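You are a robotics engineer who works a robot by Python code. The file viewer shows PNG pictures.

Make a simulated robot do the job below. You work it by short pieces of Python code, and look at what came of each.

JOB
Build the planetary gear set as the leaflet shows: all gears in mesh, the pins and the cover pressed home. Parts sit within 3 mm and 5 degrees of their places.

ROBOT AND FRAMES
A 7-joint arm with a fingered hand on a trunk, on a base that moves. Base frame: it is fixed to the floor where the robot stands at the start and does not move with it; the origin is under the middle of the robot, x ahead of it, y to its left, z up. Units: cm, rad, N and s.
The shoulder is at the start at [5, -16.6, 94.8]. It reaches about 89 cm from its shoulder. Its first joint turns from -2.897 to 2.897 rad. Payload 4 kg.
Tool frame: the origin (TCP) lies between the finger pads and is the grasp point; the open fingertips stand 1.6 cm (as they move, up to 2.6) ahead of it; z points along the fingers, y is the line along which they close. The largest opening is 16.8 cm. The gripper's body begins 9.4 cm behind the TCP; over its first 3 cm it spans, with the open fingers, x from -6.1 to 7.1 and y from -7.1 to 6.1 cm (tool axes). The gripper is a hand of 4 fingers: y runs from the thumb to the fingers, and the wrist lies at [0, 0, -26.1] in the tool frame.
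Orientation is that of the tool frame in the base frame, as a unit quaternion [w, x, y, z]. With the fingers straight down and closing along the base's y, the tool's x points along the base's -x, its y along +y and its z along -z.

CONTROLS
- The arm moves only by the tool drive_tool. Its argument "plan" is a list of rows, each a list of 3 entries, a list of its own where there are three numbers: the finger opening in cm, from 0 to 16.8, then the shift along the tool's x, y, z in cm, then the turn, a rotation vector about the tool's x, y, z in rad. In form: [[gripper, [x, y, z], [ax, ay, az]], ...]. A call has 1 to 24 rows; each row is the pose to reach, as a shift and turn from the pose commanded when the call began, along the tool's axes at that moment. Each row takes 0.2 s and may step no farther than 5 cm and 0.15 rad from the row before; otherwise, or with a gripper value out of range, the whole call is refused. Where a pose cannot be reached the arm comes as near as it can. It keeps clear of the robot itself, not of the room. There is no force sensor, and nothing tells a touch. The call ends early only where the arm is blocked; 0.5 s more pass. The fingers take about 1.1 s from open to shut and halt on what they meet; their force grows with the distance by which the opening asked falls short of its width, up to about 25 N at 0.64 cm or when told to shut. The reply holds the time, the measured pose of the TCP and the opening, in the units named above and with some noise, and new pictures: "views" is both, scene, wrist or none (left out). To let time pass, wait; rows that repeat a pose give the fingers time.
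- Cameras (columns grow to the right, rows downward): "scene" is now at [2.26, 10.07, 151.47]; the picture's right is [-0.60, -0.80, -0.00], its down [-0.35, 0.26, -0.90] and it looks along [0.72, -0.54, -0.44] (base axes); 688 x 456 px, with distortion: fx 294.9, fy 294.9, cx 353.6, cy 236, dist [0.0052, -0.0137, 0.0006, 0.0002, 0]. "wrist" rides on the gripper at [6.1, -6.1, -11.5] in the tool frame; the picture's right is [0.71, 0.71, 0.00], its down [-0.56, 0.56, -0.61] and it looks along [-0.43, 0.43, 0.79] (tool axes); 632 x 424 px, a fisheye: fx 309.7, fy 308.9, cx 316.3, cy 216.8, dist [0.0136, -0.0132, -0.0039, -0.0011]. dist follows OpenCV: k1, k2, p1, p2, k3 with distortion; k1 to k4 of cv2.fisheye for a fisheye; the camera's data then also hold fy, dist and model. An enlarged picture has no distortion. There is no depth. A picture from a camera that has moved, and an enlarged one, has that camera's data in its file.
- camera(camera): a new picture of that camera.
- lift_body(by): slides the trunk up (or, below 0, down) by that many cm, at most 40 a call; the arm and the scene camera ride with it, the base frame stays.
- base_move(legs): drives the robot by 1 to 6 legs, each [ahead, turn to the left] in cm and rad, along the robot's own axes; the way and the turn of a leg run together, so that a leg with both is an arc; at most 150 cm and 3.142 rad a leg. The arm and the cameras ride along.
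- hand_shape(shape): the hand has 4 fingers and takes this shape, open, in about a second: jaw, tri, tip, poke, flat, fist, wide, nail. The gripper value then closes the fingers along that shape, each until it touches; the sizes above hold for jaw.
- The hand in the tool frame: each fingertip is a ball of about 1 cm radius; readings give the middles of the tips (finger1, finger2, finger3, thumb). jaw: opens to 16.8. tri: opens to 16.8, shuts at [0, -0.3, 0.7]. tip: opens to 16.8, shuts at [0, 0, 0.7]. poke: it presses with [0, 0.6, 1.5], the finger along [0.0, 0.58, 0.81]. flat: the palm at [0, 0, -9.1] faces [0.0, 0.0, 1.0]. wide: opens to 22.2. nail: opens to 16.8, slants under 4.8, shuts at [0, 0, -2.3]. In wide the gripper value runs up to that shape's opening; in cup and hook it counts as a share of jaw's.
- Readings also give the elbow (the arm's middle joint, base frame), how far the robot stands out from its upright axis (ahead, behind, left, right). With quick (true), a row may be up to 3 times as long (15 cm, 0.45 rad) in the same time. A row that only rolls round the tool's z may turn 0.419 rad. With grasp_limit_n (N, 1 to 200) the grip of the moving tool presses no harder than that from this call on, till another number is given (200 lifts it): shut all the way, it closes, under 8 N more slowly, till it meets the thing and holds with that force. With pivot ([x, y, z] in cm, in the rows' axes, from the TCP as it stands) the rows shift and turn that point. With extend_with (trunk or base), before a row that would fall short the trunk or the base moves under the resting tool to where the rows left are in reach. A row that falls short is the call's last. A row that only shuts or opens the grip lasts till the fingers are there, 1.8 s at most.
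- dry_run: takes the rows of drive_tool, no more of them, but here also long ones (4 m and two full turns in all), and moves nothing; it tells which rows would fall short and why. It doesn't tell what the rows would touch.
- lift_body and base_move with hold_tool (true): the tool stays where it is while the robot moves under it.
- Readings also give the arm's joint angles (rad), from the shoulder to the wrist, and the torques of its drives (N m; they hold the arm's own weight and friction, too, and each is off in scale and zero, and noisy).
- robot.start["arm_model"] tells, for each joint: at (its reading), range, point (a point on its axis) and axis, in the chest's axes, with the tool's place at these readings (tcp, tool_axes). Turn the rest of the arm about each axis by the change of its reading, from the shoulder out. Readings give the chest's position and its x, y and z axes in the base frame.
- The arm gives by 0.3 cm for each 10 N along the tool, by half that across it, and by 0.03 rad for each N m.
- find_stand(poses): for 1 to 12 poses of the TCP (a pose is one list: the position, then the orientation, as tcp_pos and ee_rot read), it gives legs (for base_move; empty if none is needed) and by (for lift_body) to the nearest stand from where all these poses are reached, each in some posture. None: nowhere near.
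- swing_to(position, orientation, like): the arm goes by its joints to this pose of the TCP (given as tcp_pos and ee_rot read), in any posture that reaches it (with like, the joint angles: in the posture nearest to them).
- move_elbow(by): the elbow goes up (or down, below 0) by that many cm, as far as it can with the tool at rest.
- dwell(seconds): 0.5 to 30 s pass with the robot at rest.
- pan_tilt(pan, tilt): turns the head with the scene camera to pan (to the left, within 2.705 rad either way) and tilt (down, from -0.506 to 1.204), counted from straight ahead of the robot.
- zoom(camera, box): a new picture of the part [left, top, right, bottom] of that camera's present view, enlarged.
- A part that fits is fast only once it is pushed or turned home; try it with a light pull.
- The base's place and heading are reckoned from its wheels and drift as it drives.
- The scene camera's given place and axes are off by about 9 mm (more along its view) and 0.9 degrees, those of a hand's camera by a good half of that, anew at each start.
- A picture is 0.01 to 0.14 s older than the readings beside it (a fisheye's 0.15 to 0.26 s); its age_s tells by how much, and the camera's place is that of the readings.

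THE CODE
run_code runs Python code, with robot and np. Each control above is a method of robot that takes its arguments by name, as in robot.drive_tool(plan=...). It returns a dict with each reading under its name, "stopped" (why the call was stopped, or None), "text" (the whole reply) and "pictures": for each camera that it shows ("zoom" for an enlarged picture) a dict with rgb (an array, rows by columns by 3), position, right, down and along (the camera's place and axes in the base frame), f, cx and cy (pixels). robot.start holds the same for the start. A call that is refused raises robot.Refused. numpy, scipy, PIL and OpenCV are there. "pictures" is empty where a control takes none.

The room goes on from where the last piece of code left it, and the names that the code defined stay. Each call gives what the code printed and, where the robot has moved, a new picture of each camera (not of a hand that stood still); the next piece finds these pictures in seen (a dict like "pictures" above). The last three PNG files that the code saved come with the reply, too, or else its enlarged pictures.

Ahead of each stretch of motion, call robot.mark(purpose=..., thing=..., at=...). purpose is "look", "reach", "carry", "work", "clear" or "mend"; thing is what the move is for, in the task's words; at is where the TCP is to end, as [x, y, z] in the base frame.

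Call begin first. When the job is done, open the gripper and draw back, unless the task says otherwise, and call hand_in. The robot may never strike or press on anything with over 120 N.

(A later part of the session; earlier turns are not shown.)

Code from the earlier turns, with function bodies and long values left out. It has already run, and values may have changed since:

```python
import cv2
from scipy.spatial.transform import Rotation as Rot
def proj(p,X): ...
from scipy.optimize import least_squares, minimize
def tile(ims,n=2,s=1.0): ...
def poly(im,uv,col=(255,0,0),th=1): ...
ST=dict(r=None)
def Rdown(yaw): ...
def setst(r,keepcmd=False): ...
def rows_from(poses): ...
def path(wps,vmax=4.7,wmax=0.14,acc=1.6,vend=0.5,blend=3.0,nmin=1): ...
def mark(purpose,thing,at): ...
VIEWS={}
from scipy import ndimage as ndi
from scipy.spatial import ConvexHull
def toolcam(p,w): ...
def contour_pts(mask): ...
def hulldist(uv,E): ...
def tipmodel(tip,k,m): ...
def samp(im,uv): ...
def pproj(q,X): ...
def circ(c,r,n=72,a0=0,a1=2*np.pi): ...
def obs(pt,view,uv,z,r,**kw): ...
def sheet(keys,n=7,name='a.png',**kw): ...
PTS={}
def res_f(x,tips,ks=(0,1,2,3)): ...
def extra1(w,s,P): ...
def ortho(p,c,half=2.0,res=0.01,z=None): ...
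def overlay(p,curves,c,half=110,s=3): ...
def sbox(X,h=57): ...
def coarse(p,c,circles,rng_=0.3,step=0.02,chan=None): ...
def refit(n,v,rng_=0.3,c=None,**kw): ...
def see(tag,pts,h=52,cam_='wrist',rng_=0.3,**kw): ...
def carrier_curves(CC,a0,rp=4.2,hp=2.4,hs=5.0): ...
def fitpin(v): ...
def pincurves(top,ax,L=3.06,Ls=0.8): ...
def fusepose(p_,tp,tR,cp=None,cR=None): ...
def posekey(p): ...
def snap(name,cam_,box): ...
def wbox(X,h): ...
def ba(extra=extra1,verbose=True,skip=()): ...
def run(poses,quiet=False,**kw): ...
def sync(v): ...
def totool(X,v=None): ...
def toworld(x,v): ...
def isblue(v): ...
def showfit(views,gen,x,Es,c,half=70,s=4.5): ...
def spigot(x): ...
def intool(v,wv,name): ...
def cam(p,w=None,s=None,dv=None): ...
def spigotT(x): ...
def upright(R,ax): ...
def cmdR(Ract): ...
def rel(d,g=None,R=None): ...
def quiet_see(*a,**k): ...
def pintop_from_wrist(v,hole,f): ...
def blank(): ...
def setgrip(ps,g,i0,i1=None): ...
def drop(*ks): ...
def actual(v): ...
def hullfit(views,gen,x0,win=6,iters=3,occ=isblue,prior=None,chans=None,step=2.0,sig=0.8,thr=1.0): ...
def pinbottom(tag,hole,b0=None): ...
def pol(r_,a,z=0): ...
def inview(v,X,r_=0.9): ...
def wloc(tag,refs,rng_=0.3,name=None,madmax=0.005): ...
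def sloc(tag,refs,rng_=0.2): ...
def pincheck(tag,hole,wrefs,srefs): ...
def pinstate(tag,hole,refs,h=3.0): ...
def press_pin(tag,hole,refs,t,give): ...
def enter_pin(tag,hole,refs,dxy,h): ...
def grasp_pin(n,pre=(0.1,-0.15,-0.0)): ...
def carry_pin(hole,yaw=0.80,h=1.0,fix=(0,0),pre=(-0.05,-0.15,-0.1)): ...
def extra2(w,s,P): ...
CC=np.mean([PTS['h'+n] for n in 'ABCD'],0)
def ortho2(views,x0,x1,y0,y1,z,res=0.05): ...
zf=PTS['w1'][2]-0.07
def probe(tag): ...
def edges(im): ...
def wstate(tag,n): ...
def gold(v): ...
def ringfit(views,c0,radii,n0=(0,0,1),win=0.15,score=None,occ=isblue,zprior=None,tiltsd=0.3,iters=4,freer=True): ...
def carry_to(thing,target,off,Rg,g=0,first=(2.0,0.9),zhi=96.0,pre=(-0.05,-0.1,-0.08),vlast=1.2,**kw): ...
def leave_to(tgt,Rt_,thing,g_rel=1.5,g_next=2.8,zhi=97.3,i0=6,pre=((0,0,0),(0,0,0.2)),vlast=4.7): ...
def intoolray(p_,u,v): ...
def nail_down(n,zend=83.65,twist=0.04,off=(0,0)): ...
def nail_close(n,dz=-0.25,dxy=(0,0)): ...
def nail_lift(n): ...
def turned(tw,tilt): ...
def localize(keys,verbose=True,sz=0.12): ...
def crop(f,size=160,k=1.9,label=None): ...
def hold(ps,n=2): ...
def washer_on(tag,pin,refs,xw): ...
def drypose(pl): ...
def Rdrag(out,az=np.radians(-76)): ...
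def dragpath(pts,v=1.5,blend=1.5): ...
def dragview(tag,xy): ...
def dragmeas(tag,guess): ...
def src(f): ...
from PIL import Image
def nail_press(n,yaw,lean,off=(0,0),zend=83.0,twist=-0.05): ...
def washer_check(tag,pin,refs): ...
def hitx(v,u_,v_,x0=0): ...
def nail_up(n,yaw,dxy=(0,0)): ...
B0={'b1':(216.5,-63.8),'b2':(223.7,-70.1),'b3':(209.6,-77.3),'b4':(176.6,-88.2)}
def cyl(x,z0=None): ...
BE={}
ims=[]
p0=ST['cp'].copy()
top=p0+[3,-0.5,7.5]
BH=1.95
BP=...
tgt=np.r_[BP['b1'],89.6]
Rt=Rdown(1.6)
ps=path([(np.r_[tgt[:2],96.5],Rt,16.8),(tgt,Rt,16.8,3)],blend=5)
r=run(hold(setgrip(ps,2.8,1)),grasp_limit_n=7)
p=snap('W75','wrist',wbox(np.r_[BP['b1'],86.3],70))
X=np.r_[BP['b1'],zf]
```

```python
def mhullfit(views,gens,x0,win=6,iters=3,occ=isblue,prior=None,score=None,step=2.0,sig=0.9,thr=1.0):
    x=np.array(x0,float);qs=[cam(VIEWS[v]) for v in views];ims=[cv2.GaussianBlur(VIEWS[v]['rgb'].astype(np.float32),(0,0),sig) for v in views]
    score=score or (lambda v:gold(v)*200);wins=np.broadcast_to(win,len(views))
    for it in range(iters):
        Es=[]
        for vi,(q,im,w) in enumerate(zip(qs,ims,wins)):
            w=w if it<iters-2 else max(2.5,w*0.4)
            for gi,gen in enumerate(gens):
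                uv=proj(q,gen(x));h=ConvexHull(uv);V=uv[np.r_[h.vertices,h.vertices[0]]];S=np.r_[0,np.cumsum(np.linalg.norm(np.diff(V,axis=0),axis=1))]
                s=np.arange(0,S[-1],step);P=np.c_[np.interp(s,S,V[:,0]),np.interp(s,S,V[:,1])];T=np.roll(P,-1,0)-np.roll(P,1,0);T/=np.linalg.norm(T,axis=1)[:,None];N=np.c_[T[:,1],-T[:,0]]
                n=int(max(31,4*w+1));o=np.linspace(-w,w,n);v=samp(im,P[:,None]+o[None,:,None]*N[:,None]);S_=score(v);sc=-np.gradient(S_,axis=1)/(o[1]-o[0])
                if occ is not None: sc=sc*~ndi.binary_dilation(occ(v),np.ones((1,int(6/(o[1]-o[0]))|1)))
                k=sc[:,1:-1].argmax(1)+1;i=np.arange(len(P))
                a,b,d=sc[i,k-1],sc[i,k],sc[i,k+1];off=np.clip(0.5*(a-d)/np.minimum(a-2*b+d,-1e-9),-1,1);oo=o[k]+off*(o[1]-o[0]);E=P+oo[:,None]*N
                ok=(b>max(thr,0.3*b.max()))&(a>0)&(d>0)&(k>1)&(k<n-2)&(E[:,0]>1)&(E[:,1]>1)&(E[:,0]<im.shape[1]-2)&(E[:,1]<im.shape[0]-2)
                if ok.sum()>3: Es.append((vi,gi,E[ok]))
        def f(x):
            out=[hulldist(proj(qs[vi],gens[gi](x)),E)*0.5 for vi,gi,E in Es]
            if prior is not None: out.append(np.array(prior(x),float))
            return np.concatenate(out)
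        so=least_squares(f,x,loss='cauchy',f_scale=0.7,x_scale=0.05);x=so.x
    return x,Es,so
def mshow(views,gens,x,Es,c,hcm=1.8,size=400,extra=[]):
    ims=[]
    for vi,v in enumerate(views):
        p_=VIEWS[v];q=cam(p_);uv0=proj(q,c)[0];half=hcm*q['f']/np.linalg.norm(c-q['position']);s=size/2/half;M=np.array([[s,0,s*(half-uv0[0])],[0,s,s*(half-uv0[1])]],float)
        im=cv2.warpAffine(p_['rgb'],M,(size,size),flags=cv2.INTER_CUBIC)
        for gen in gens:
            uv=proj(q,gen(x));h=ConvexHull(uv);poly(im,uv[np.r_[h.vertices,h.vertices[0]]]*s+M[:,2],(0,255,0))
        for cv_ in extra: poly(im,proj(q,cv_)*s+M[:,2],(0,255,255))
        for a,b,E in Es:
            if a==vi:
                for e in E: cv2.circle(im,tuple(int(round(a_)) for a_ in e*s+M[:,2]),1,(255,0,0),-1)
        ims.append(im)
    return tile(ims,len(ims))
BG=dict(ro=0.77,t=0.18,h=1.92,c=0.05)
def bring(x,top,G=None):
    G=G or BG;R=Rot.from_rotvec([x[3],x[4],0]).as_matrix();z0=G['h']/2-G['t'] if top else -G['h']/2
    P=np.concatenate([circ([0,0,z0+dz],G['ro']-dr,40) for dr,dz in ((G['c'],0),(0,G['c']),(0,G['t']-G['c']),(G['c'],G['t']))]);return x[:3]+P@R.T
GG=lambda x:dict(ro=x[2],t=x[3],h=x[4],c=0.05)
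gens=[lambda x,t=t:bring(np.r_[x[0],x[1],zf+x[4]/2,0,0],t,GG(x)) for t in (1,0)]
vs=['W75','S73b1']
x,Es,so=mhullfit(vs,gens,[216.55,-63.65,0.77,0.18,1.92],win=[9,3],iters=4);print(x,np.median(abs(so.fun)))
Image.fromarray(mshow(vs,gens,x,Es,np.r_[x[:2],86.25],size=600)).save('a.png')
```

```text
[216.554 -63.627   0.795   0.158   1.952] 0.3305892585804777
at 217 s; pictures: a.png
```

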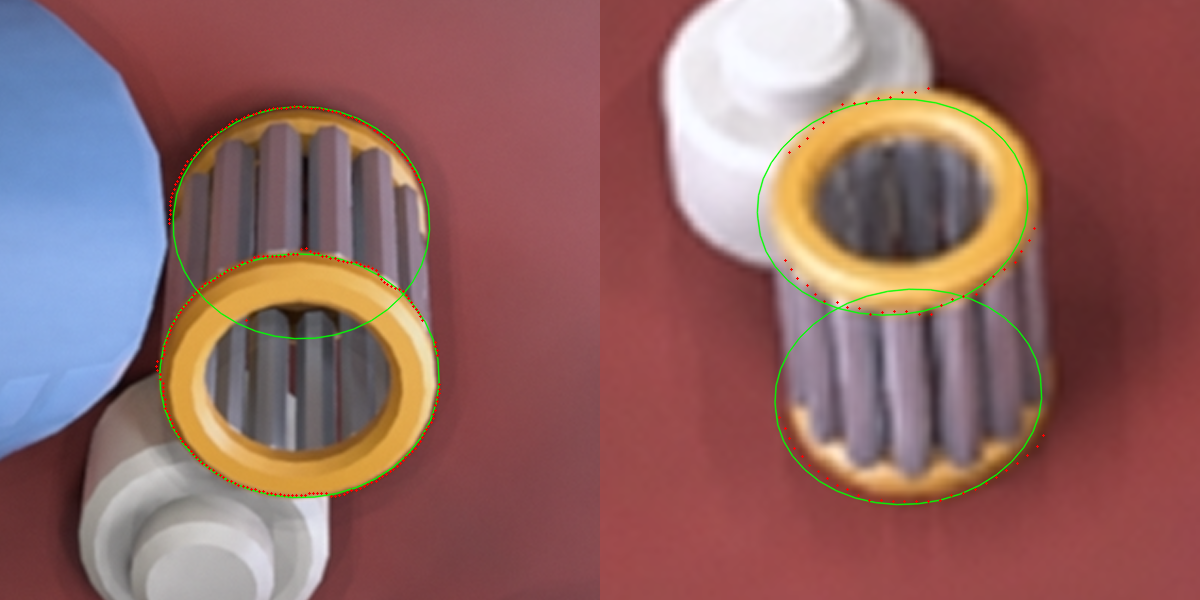

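```python
BG=dict(ro=0.795,t=0.16,h=1.95,c=0.05);bgens=[lambda x,t=t:bring(x,t) for t in (1,0)]
actual('W75');bx=x[:2].copy()
def bfit(views,c,tilt=(0,0),zsd=0.03,tsd=0.1,win=10,name='a.png',extra=[]):
    c=np.array(c,float);x,Es,so=mhullfit(views,bgens,np.r_[c,tilt],win=win,iters=4,prior=lambda x:[(x[2]-c[2])/zsd,(x[3]-tilt[0])/tsd,(x[4]-tilt[1])/tsd])
    if name: Image.fromarray(mshow(views,bgens,x,Es,x[:3],size=500,hcm=2.2,extra=extra)).save(name)
    ax=Rot.from_rotvec([x[3],x[4],0]).as_matrix()[:,2];print('bfit',x[:3].round(3),'axis',ax[:2].round(3),'mad %.2f'%np.median(abs(so.fun)),[len(e[2]) for e in Es]);return x,ax
tgt=np.r_[bx,87.42];mark('reach','needle bearing',tgt);Rt=cmdR(Rdown(1.6))
r=run(hold(path([(np.r_[bx,88.7],Rt,None,0.8),(tgt,Rt,None,0.7)],blend=0.3)))
v='W76';snap(v,'wrist',wbox(np.r_[bx,86.3],60));x,ax=bfit([v],np.r_[bx,zf+BH/2],zsd=0.01,tsd=0.005);print('in tool',totool(x[:3],v),cam(VIEWS[v])['TP'])
```

```text
actual [216.697 -63.76   89.303] tilt [-0.    -0.004] yaw 1.603 diff to cmd [ 0.207 -0.04  -0.297]
t 218.4 tcp [216.36 -63.62  87.32] err [-0.19  0.01 -0.1 ] rot err [ 0.003  0.002 -0.003] tilt [-0.001  0.007] yaw 1.593 grip 2.68 rows 5 tq [1.06, -0.98, -12.28, -8.62, 0.12, -0.08, 0.16]
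bfit [216.541 -63.554  86.271] axis [0.001 0.007] mad 0.23 [233, 135]
in tool [0.053 0.169 1.065] [216.374 -63.617  87.336]
at 218 s; pictures: scene, wrist, a.png
```

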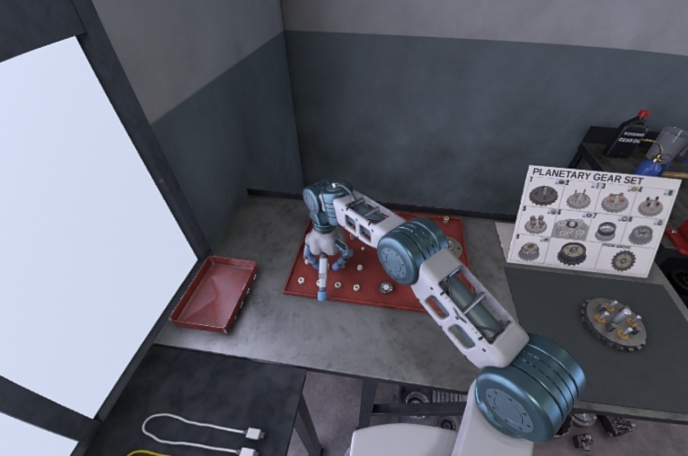

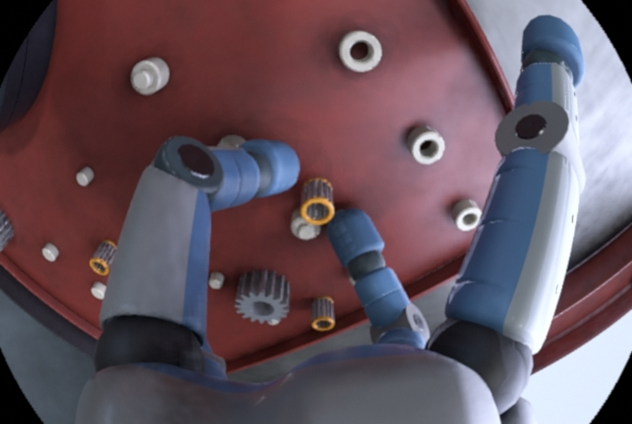

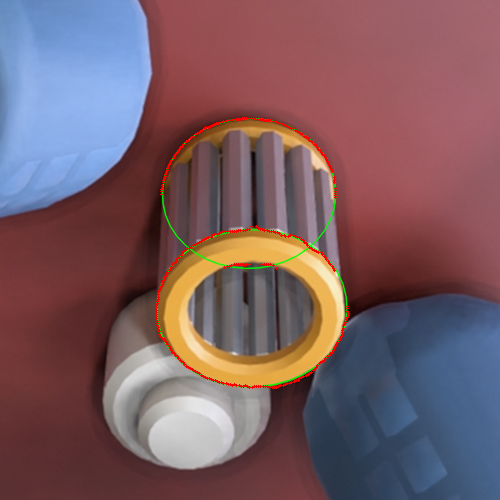

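```python
r=run([rel([0.04,0,0.03],0),rel([0.04,0,0.03],0)],grasp_limit_n=7);print(r['fingertips'])
v='W77';snap(v,'wrist',wbox(np.r_[bx,86.3],60));x,ax=bfit([v],np.r_[bx,zf+BH/2],zsd=0.01,tsd=0.1);print('in tool',totool(x[:3],v),cam(VIEWS[v])['TP'])
```

```text
t 220.0 tcp [216.36 -63.63  87.32] err [-0.23 -0.   -0.13] rot err [ 0.003  0.002 -0.003] tilt [-0.001  0.007] yaw 1.593 grip 1.24 rows 2 tq [0.46, -0.64, -12.27, -8.74, 0.01, 0.01, 0.15]
[[11.04, -0.03, -0.23], [0.01, 1.55, 0.72], [-11.13, -0.01, -0.16], [-0.03, -1.4, 0.58]]
bfit [216.395 -63.588  86.345] axis [0.023 0.008] mad 0.26 [220, 82]
in tool [0.034 0.022 0.992] [216.374 -63.628  87.337]
at 220 s; pictures: scene, wrist, a.png
```

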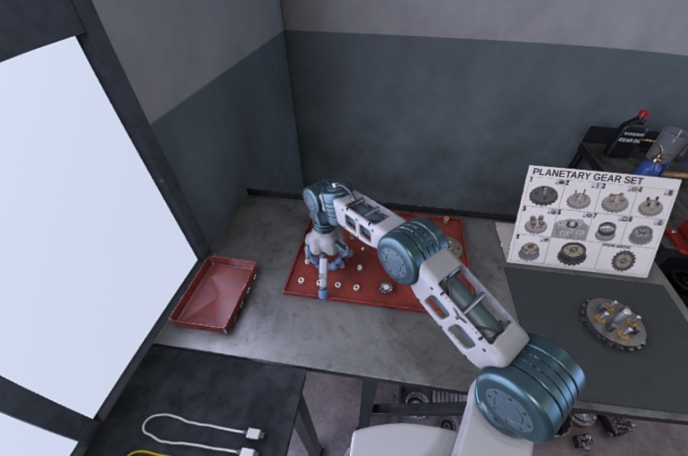

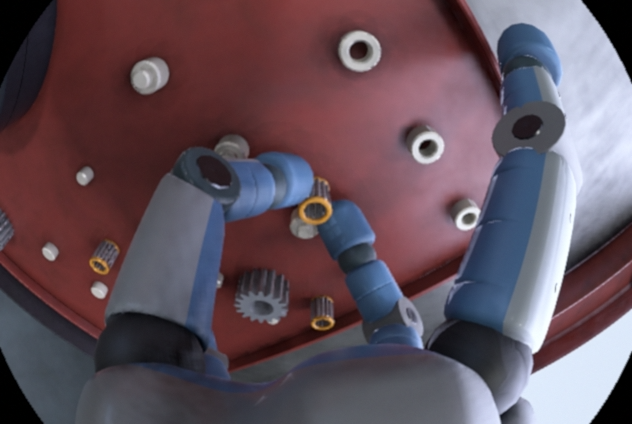

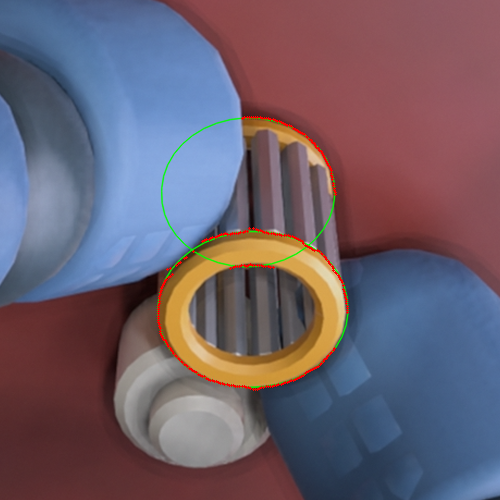

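```python
BT=dict(c=totool(x[:3],v),ax=cam(VIEWS[v])['TR'].T@ax)
def bbot(): return BT['c']-BT['ax']*BH/2
def bcheck(tag,pin,refs,zsd=0.03):
    wloc(tag,refs,rng_=0.5,name='b.png',madmax=0.009);v0='W'+tag+'_'+refs[0];v='W'+tag;snap(v,'wrist',wbox(toworld(BT['c'],v0),55));actual(v)
    a0_=cam(VIEWS[v])['TR']@BT['ax'];pt=PTS[pin]
    x,ax=bfit([v],toworld(BT['c'],v),(-a0_[1],a0_[0]),zsd=zsd,extra=[circ(pt,0.38)])
    BT['c']=totool(x[:3],v);BT['ax']=cam(VIEWS[v])['TR'].T@ax;b=x[:3]-ax*BH/2
    print('in tool',BT['c'].round(3),BT['ax'].round(3),'bottom rel pin',(b-pt).round(3));return b,ax
Rg=upright(Rdown(1.49),-BT['ax']);print(Rg[:,2])
r=carry_to('needle bearing',PTS['tA']+[0,0,0.6],bbot(),Rg,first=(2.5,1.2),zhi=95.5,pre=(0,0.1,0))
b,ax=bcheck('78','tA',['qA','qD','tB','sh','tD','qB'])
```

```text
[ 0.023  0.011 -1.   ]
t 225.8 tcp [138.13 -46.66  92.85] err [-0.18 -0.12  0.04] rot err [0.    0.002 0.   ] tilt [0.022 0.012] yaw 1.490 grip 1.28 rows 26 tq [0.96, -1.07, -11.41, -8.46, 0.13, -0.13, 0.13]
wloc ['qD', 'tB', 'sh', 'qB'] [-0.068 -0.014  0.086] [0. 0. 0.] res [-0.6 -0.2  0.1  0.5  0.1  0.4  0.4 -0.8]
actual [137.986 -46.556  92.97 ] tilt [0.022 0.011] yaw 1.491 diff to cmd [-0.324 -0.019  0.159]
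bfit [138.052 -46.607  91.917] axis [-0.026  0.006] mad 0.44 [240, 73]
in tool [-0.058  0.047  1.054] [ 0.017 -0.005 -1.   ] bottom rel pin [-0.281 -0.019  0.697]
at 226 s; pictures: scene, wrist, b.png, a.png
```

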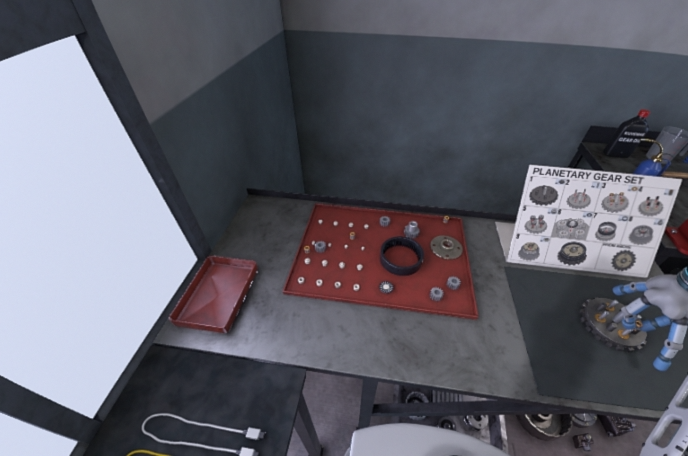

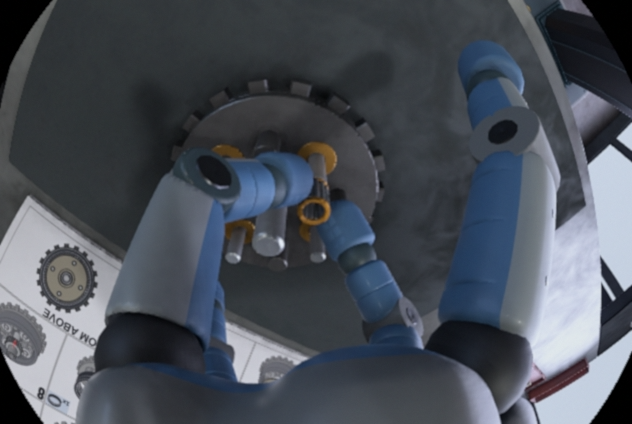

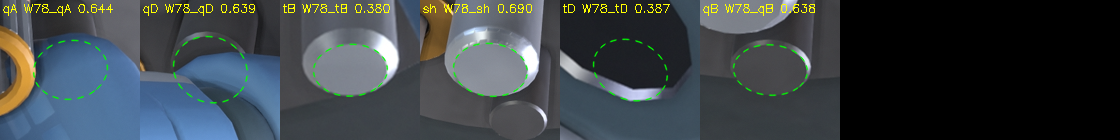

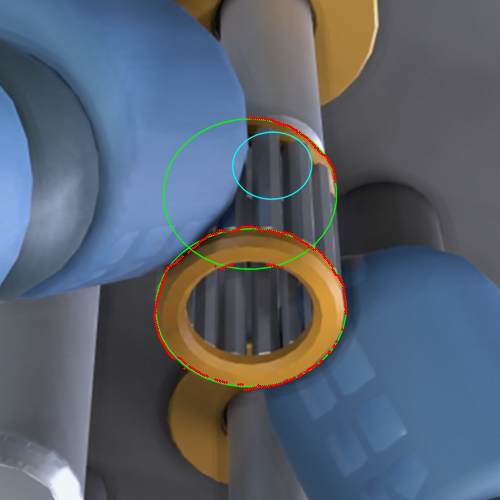

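```python
sloc('78',['tA','tB','tC','sh','qA','qB'])
p=snap('S78','scene',sbox(b+[0,0,0.5],40));Image.fromarray(p['rgb']).save('b.png')
x,ax=bfit(['W78','S78'],b+[0,0,BH/2],zsd=0.1,win=[8,4],extra=[circ(PTS['tA'],0.38)]);print(x[:3]-ax*BH/2-PTS['tA'],totool(x[:3],'W78'))
```

```text
sloc ['tA', 'tB', 'tC', 'sh', 'qA', 'qB'] res [ -0.4  -1.4   0.8   1.6   0.9   2.5 -12.9  -7.8   5.2   2.   -1.3  -1.5]
bfit [138.114 -46.659  91.803] axis [-0.029  0.004] mad 0.39 [229, 74, 54, 13]
[-0.217 -0.068  0.583] [-0.107  0.11   1.168]
at 226 s; pictures: b.png, a.png
```

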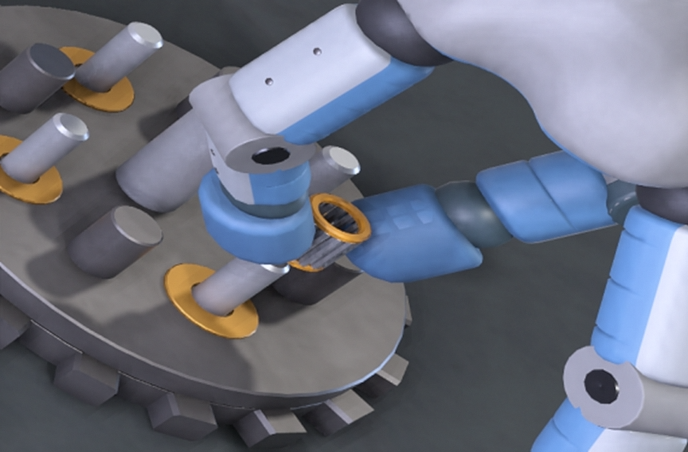

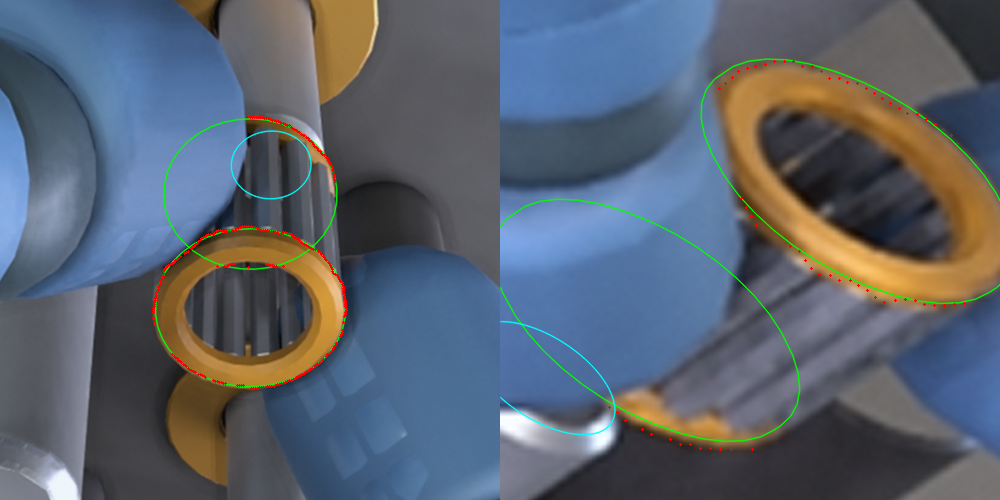

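```python
def bmove(b,ax,goal,gain=1.0,level=True):
    """TCP pose that brings the bearing's lower end b to goal and its axis upright"""
    dR=Rot.from_rotvec(np.cross(ax,[0,0,1.])*(1 if level else 0)).as_matrix()
    d=(goal-b)*[gain,gain,1];return b+d+dR@(ST['cp']-b),dR@ST['cR']
b=PTS['tA']+[-0.25,-0.04,0.65];ax=np.array([-0.025,0.005,1.])
p_,R_=bmove(b,ax,PTS['tA']+[0,0,0.22],0.85);mark('carry','needle bearing',p_)
r=run(hold([((ST['cp']+p_)/2,R_,0),(p_,R_,0)]))
b,ax=bcheck('79','tA',['tB','sh','qB'])
```

```text
t 226.7 tcp [138.28 -46.54  92.42] err [ 0.03 -0.01 -0.12] rot err [0.001 0.    0.003] tilt [-0.002  0.017] yaw 1.493 grip 1.28 rows 4 tq [0.55, -0.64, -11.45, -8.73, 0.21, -0.03, 0.1]
wloc ['tB', 'sh', 'qB'] [-0.035 -0.043 -0.05 ] [ 0.  0. -0.] res [-0.1  0.2  0.1  0.6 -0.1 -0.9]
actual [138.272 -46.527  92.332] tilt [-0.003  0.017] yaw 1.493 diff to cmd [ 0.021  0.006 -0.211]
bfit [138.333 -46.597  91.208] axis [-0.001 -0.004] mad 0.32 [204, 76]
in tool [-0.085  0.071  1.122] [ 0.013 -0.005 -1.   ] bottom rel pin [-0.025  0.001 -0.012]
at 227 s; pictures: scene, wrist, b.png, a.png
```

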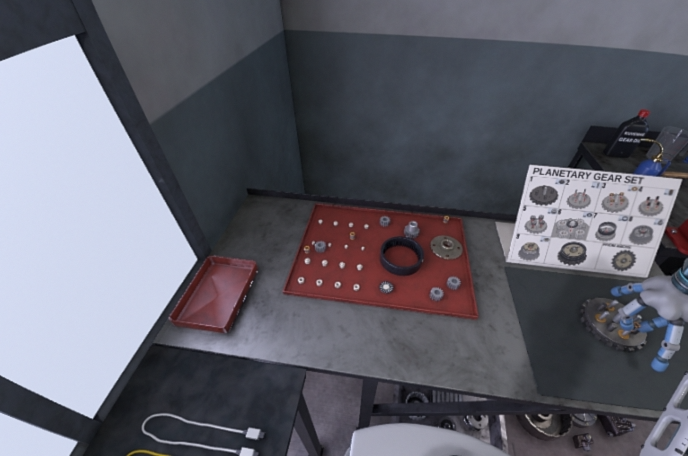

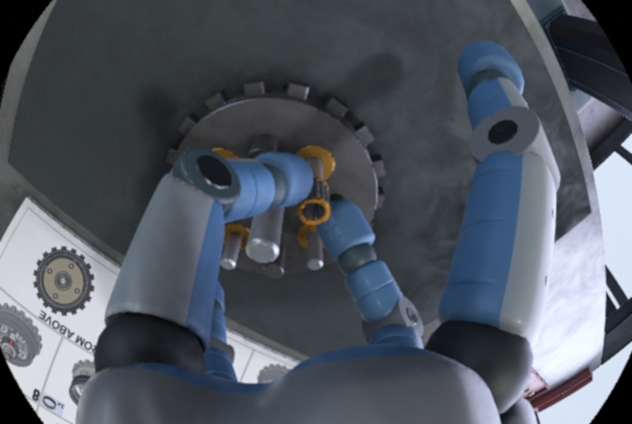

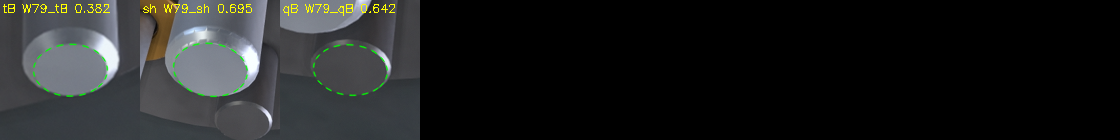

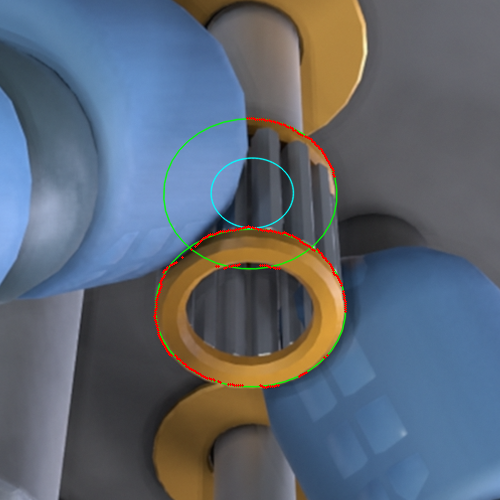

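```python
def bslide(b,pin,depth=1.5,gain=0.8):
    d=(PTS[pin]-b)*[gain,gain,1]+[0,0,-depth];mark('carry','needle bearing',ST['cp']+d);n=max(3,int(np.ceil(-d[2]/0.45)))
    return run(hold([rel(d*[1,1,(i+1)/n]) for i in range(n)],1))
r=bslide(b,'tA')
b,ax=bcheck('80','tA',['tB','sh','qB'],zsd=0.1)
```

```text
t 227.8 tcp [138.46 -46.49  90.87] err [0.17 0.04 0.03] rot err [0.001 0.    0.003] tilt [-0.002  0.017] yaw 1.493 grip 1.28 rows 5 tq [0.43, -0.44, -11.46, -8.5, -0.01, -0.14, 0.15]
wloc ['tB', 'qB'] [-0.    -0.122  0.325] [-0. -0. -0.] res [ 0.1  0.5 -0.2 -0.2]
actual [138.426 -46.578  91.207] tilt [-0.004  0.018] yaw 1.493 diff to cmd [ 0.134 -0.051  0.363]
bfit [138.454 -46.639  90.144] axis [0.002 0.022] mad 0.41 [221, 47]
in tool [-0.078  0.038  1.062] [ 0.04  -0.005 -0.999] bottom rel pin [ 0.094 -0.066 -1.077]
at 228 s; pictures: scene, wrist, b.png, a.png
```

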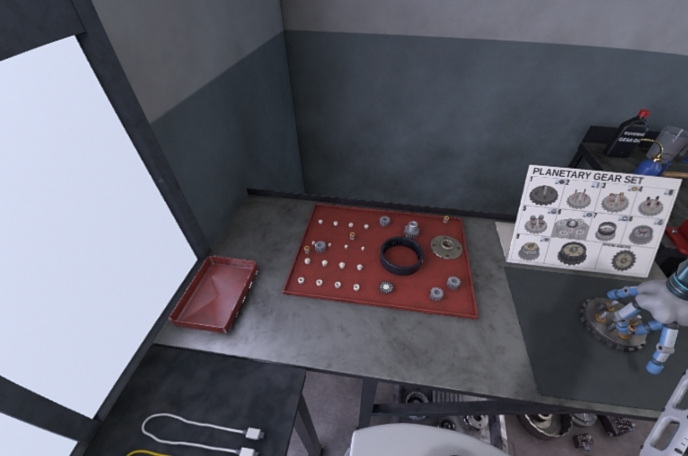

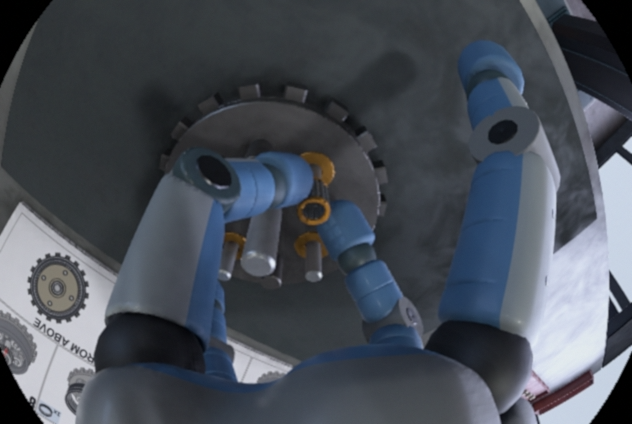

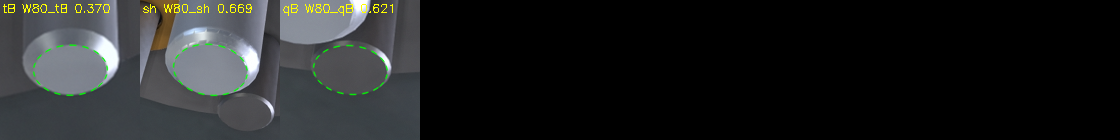

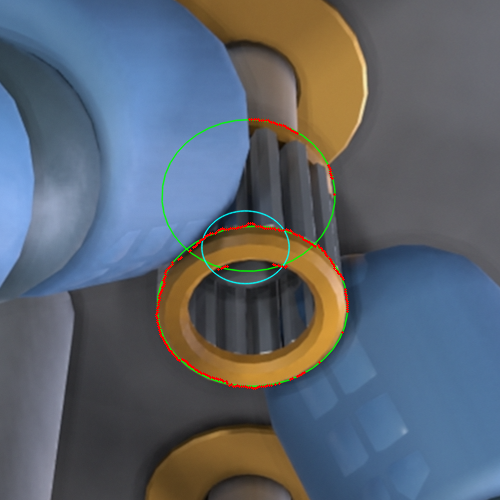

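```python
p=snap('S80','scene',[200,225,340,318]);q=cam(p)
X=np.r_[BP['b2'],87.4];R_=Rdown(-0.07)
cs=[circ(X+R_@np.array(t),1.25) for t in ([12.35,0,-1.3],[11.05,0,-0.2],[-12.35,0,-1.3],[-11.05,0,-0.2],[0,2.3,0.7],[0,-2.3,0.7])]
im=p['rgb'].copy()
for c_ in cs: poly(im,proj(q,c_),(0,255,0));c2=c_.copy();c2[:,2]=85.0;poly(im,proj(q,c2),(255,255,0))
Image.fromarray(im).resize((1376,912)).save('a.png')
print(robot.dry_run(plan=rows_from([(np.array([138.4,-46.6,95.5]),ST['cR'],2.8),(np.r_[BP['b2'],95],R_,2.8),(X,R_,2.8),(np.array([142,-50.9,95.5]),Rdown(-0.08),2.8)]))['text'])
```

```text
every row is in reach
fingertips at the last pose, as now bent (base frame): [[151.8, -51.7, 94.8], [141.9, -52.4, 94.7], [132.2, -50.1, 94.8], [142.1, -49.4, 94.7]]
at 228 s; pictures: scene, wrist, a.png
```

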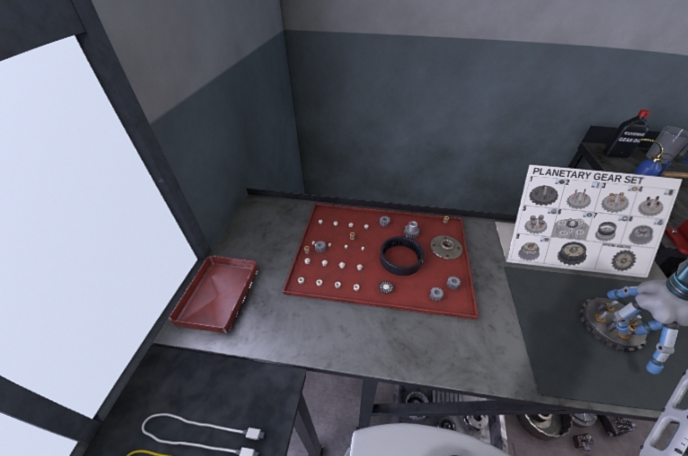

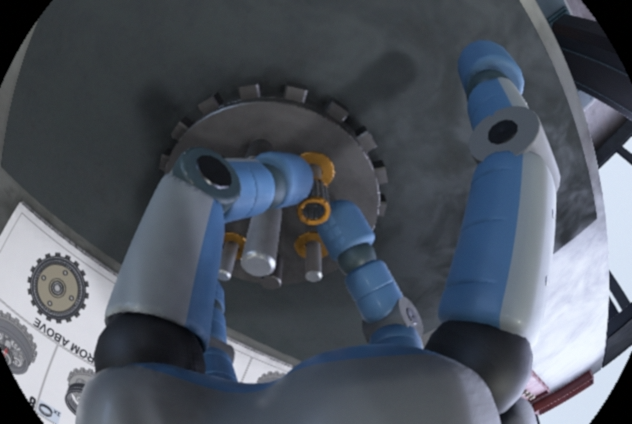

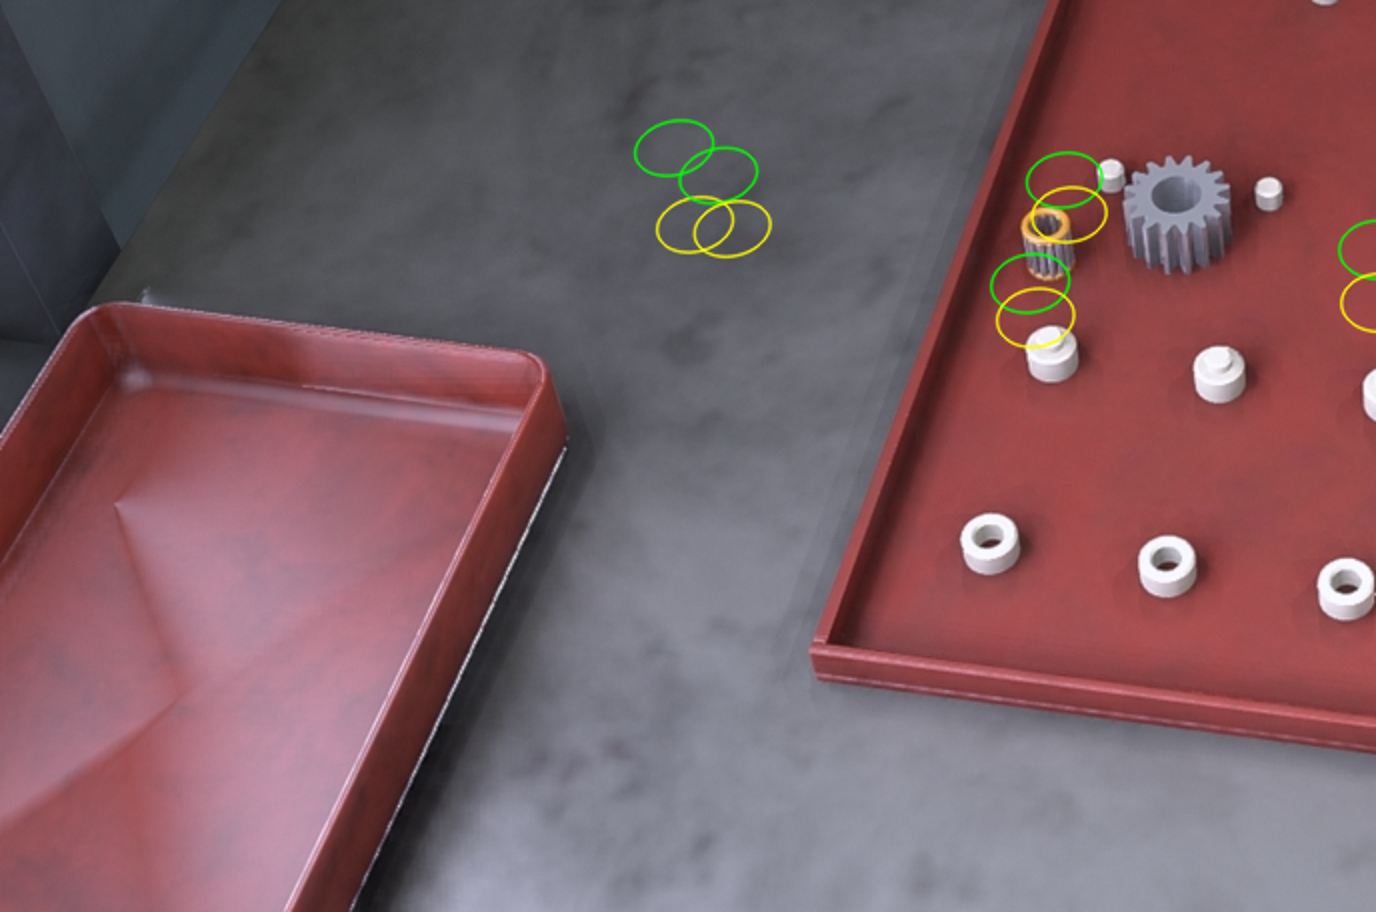

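```python
tgt=np.r_[BP['b2']+[-0.1,0.1],89.6]
r=leave_to(tgt,Rdown(-0.07),('needle bearing','needle bearing'),g_rel=2.05,g_next=2.8,zhi=96,i0=7,pre=((0,0,0),(0,0,0),(0,0,0.3)),vlast=3)
v='W81';snap(v,'wrist',wbox(np.r_[BP['b2'],86.3],60));x,ax=bfit([v],np.r_[BP['b2'],zf+BH/2],zsd=0.01,tsd=0.005,win=14);print('in tool',totool(x[:3],v),cam(VIEWS[v])['TP'])
p=snap('S81','scene',sbox(np.r_[CC[:2],88],57));Image.fromarray(p['rgb']).save('c.png')
```

```text
t 235.4 tcp [223.63 -69.76  89.2 ] err [ 0.02  0.2  -0.4 ] rot err [0.    0.002 0.004] tilt [-0.002  0.   ] yaw -0.066 grip 2.85 rows 26 tq [1.08, -1.1, -12.54, -8.49, 0.15, -0.13, 0.11]
bfit [223.959 -69.888  86.239] axis [0.002 0.001] mad 0.17 [231, 114]
in tool [0.331 0.162 2.935] [223.649 -69.707  89.175]
at 235 s; pictures: scene, wrist, a.png, c.png
```

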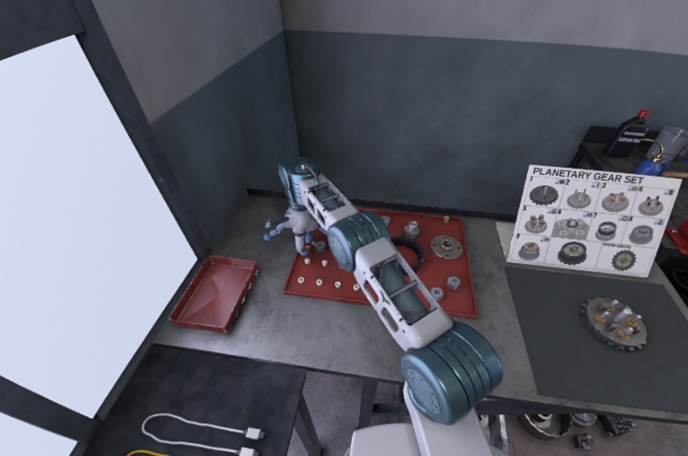

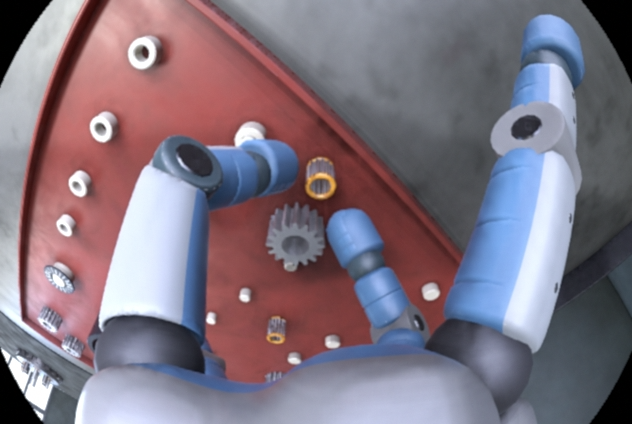

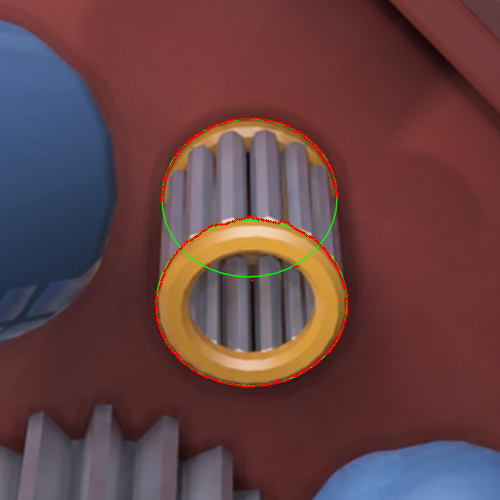

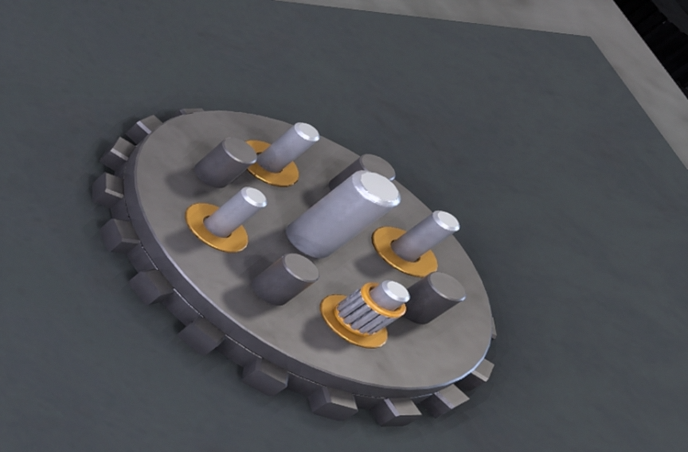

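```python
wloc('81',['o1','o2','o3','o4'],rng_=0.5,name='b.png',madmax=0.009)
x,ax=bfit([v],x[:3],zsd=0.01,tsd=0.005,win=10);print('in tool',totool(x[:3],v));actual(v);bx=x[:2].copy()
snap('W81g3','wrist',wbox(np.array([219.8,-71.6,86.5]),55))
def bdown(bx,yaw,z=87.42,tag='82'):
    R0=Rdown(yaw);xy=bx-(R0@[-0.03,0.07,0])[:2];tgt=np.r_[xy,z];mark('reach','needle bearing',tgt);Rt=cmdR(R0)
    r=run(hold(path([(np.r_[xy,88.7],Rt,None,0.8),(tgt,Rt,None,0.7)],blend=0.3)))
    v='W'+tag;snap(v,'wrist',wbox(np.r_[bx,86.3],60));x,ax=bfit([v],np.r_[bx,zf+BH/2],zsd=0.01,tsd=0.005);print('in tool',totool(x[:3],v),cam(VIEWS[v])['TP']);return x
x=bdown(bx,-0.07)
```

```text
wloc ['o1', 'o2', 'o3', 'o4'] [-0.223  0.023  0.091] [0. 0. 0.] res [-0.6  0.2  0.6 -0.5  0.6  0.5 -0.6 -0.1]
bfit [223.968 -69.868  86.239] axis [0.001 0.   ] mad 0.53 [44, 27]
in tool [0.564 0.15  3.025]
actual [223.426 -69.684  89.266] tilt [-0.004  0.001] yaw -0.066 diff to cmd [-0.184  0.276 -0.334]
t 236.4 tcp [224.11 -70.05  87.4 ] err [ 0.11 -0.25 -0.02] rot err [-0.005 -0.     0.   ] tilt [ 0.004 -0.006] yaw -0.074 grip 2.85 rows 5 tq [1.05, -0.99, -12.53, -8.49, -0.13, -0.12, 0.2]
bfit [224.037 -69.823  86.235] axis [-0.002 -0.051] mad 0.50 [61, 38]
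in tool [-0.113 -0.181  1.117] [224.132 -70.006  87.354]
at 236 s; pictures: scene, wrist, b.png, a.png
```

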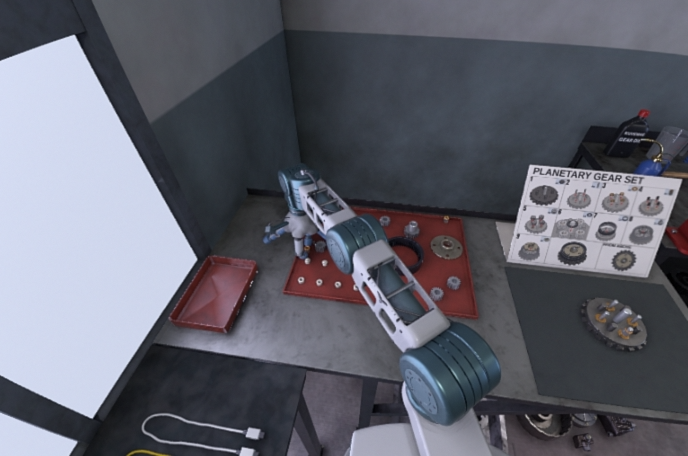

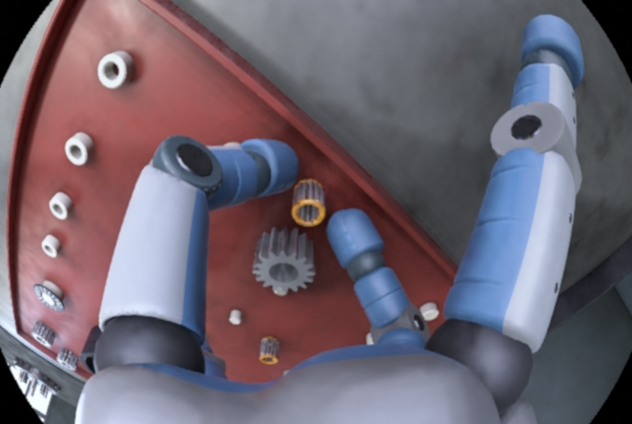

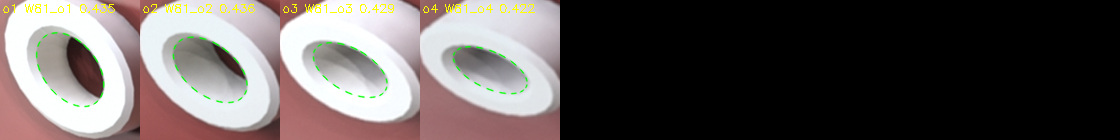

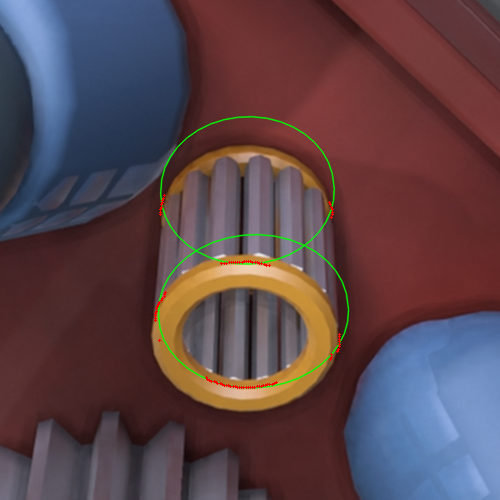

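```python
def bcoarse(v,c,tilt=(0,0),rng=0.6):
    q=cam(VIEWS[v]);g=gold(cv2.GaussianBlur(VIEWS[v]['rgb'].astype(np.float32),(0,0),2))[...,None].astype(np.float32)
    R=Rot.from_rotvec([tilt[0],tilt[1],0]).as_matrix();ring=circ([0,0,BH/2-0.02],0.66,36)@R.T;o=np.arange(-rng,rng+.01,0.04)
    D=np.array([[a,b,0] for a in o for b in o]);s=np.clip(samp(g,pproj(q,c+D[:,None]+ring[None]))[...,0],0,0.3).mean(1);return c+D[s.argmax()]
_bfit=bfit
def bfit(views,c,tilt=(0,0),coarse=True,**kw):
    c=np.array(c,float)
    if coarse: c=bcoarse(views[0],c,tilt)
    return _bfit(views,c,tilt,**kw)
wloc('82',['o1','o2','o3','o4'],rng_=0.5,madmax=0.009)
v='W82';x,ax=bfit([v],np.r_[bx,zf+BH/2],zsd=0.01,tsd=0.005);print('in tool',totool(x[:3],v));actual(v)
```

```text
wloc ['o1', 'o2', 'o3', 'o4'] [-0.11   0.065  0.012] [-0.    -0.001  0.002] res [-1.   0.   0.7 -0.  -0.1 -0.5  0.4  0.6]
bfit [223.752 -69.853  86.364] axis [0.006 0.003] mad 0.21 [250, 138]
in tool [-0.28  -0.073  1.   ]
actual [224.022 -69.941  87.365] tilt [ 0.004 -0.006] yaw -0.072 diff to cmd [ 0.02  -0.141 -0.055]
at 236 s; pictures: a.png
```

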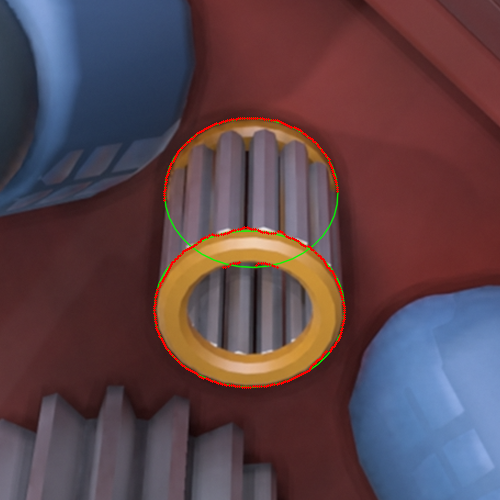

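```python
def bring(x,top,G=None):
    G=G or BG;R=Rot.from_rotvec([x[3],x[4],0]).as_matrix();z0=G['h']/2-G['t'] if top else -G['h']/2;e=x[5] if len(x)>5 else 0
    P=np.concatenate([circ([0,0,z0+dz],G['ro']+e-dr,40) for dr,dz in ((G['c'],0),(0,G['c']),(0,G['t']-G['c']),(G['c'],G['t']))]);return x[:3]+P@R.T
def quad(v,n=100): return np.tile(np.array(v,float)/np.sqrt(n),n)
def bfit(views,c,tilt=(0,0),zsd=0.03,tsd=0.1,win=10,name='a.png',extra=[],coarse=True):
    c=np.array(c,float)
    if coarse: c=bcoarse(views[0],c,tilt)
    x,Es,so=mhullfit(views,bgens,np.r_[c,tilt,0],win=win,iters=4,prior=lambda x:quad([(x[2]-c[2])/zsd,(x[3]-tilt[0])/tsd,(x[4]-tilt[1])/tsd,x[5]/0.02]))
    if name: Image.fromarray(mshow(views,bgens,x,Es,x[:3],size=500,hcm=2.2,extra=extra)).save(name)
    ax=Rot.from_rotvec([x[3],x[4],0]).as_matrix()[:,2];print('bfit',x[:3].round(3),'axis',ax[:2].round(3),'dr %.3f'%x[5],'mad %.2f'%np.median(abs(so.fun[:-400])),[len(e[2]) for e in Es]);return x,ax
x,ax=bfit([v],np.r_[bx,zf+BH/2],zsd=0.01,tsd=0.005);print('in tool',totool(x[:3],v))
def bclose(x,v,tag,gain=0.8,dz=0.0):
    q=cam(VIEWS[v]);t=totool(x[:3],v);d=q['TR']@np.r_[(t[:2]-[-0.03,0.07])*gain,0]+[0,0,dz];mark('reach','needle bearing',ST['cp']+d)
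    ps=([rel(d)] if np.linalg.norm(d)>0.08 else [])+[rel(d,0),rel(d,0)]
    r=run(ps,grasp_limit_n=7);print(r['fingertips']);v2='W'+tag;snap(v2,'wrist',wbox(x[:3],60))
    x,ax=bfit([v2],toworld(np.array([0,0.05,t[2]-dz*-1*0]),v2),zsd=0.02,tsd=0.1);BT['c']=totool(x[:3],v2);BT['ax']=cam(VIEWS[v2])['TR'].T@ax;print('in tool',BT);return x,ax
x,ax=bclose(x,v,'83')
```

```text
bfit [223.683 -69.91   86.238] axis [ 0.001 -0.   ] dr 0.010 mad 0.25 [248, 136]
in tool [-0.346 -0.012  1.126]
t 237.9 tcp [223.89 -70.01  87.39] err [ 0.11 -0.15  0.03] rot err [-0.003 -0.     0.   ] tilt [ 0.004 -0.004] yaw -0.074 grip 1.32 rows 3 tq [0.5, -0.73, -12.5, -8.81, -0.04, -0.05, 0.16]
[[11.53, 0.06, -0.59], [-0.02, 1.63, 0.53], [-11.45, -0.01, -0.49], [-0.08, -1.42, 0.6]]
bfit [223.774 -70.031  86.237] axis [ 0.    -0.021] dr 0.019 mad 0.27 [198, 86]
in tool {'c': array([-0.12 ,  0.07 ,  1.117]), 'ax': array([ 0.006,  0.025, -1.   ])}
at 238 s; pictures: scene, wrist, a.png
```

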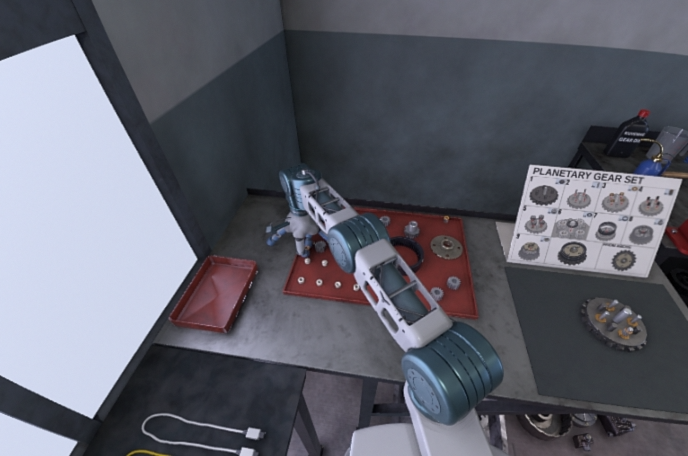

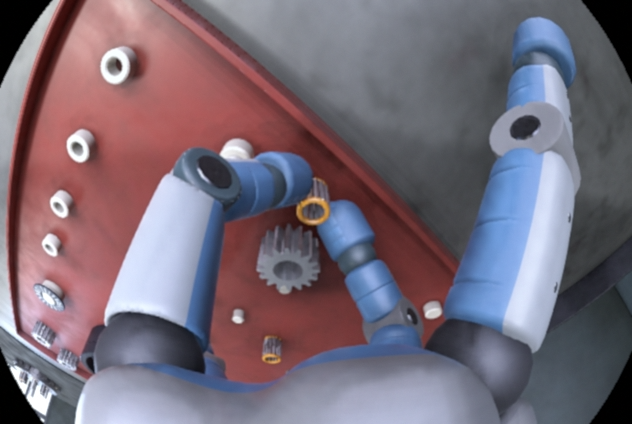

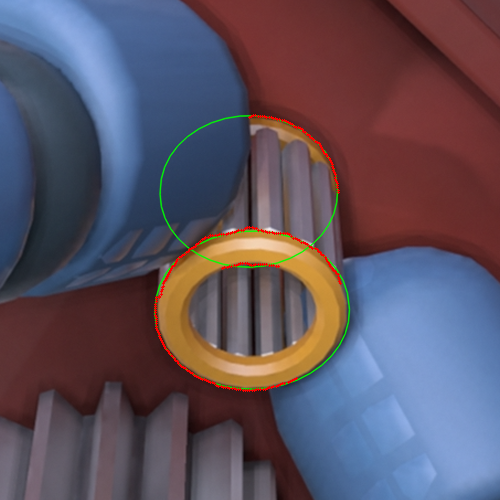

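```python
BT['ax']=np.array([0.003,0.012,-1.])
Rg=upright(Rdown(-0.08),-BT['ax'])
r=carry_to('needle bearing',PTS['tB']+[0,0,0.55],bbot(),Rg,first=(2.5,1.2),zhi=95.5,pre=(0.05,0.1,0))
b,ax=bcheck('84','tB',['tC','sh','qC','tA'])
```

```text
t 243.9 tcp [142.49 -50.67  93.04] err [0.26 0.03 0.16] rot err [ 0.002  0.002 -0.002] tilt [-0.   -0.01] yaw -0.082 grip 1.3 rows 27 tq [0.71, -1.05, -9.84, -8.05, 0.16, -0.16, 0.17]
wloc ['tC', 'sh', 'qC'] [-0.103  0.022  0.01 ] [ 0. -0.  0.] res [-0.3 -0.6 -0.2  1.1  0.4 -0.4]
actual [142.376 -50.595  93.019] tilt [ 0.    -0.009] yaw -0.081 diff to cmd [0.143 0.1   0.134]
bfit [142.255 -50.702  91.92 ] axis [0.008 0.009] dr 0.002 mad 0.37 [177, 89]
in tool [-0.113  0.106  1.1  ] [ 0.008 -0.001 -1.   ] bottom rel pin [0.188 0.158 0.702]
at 244 s; pictures: scene, wrist, b.png, a.png
```

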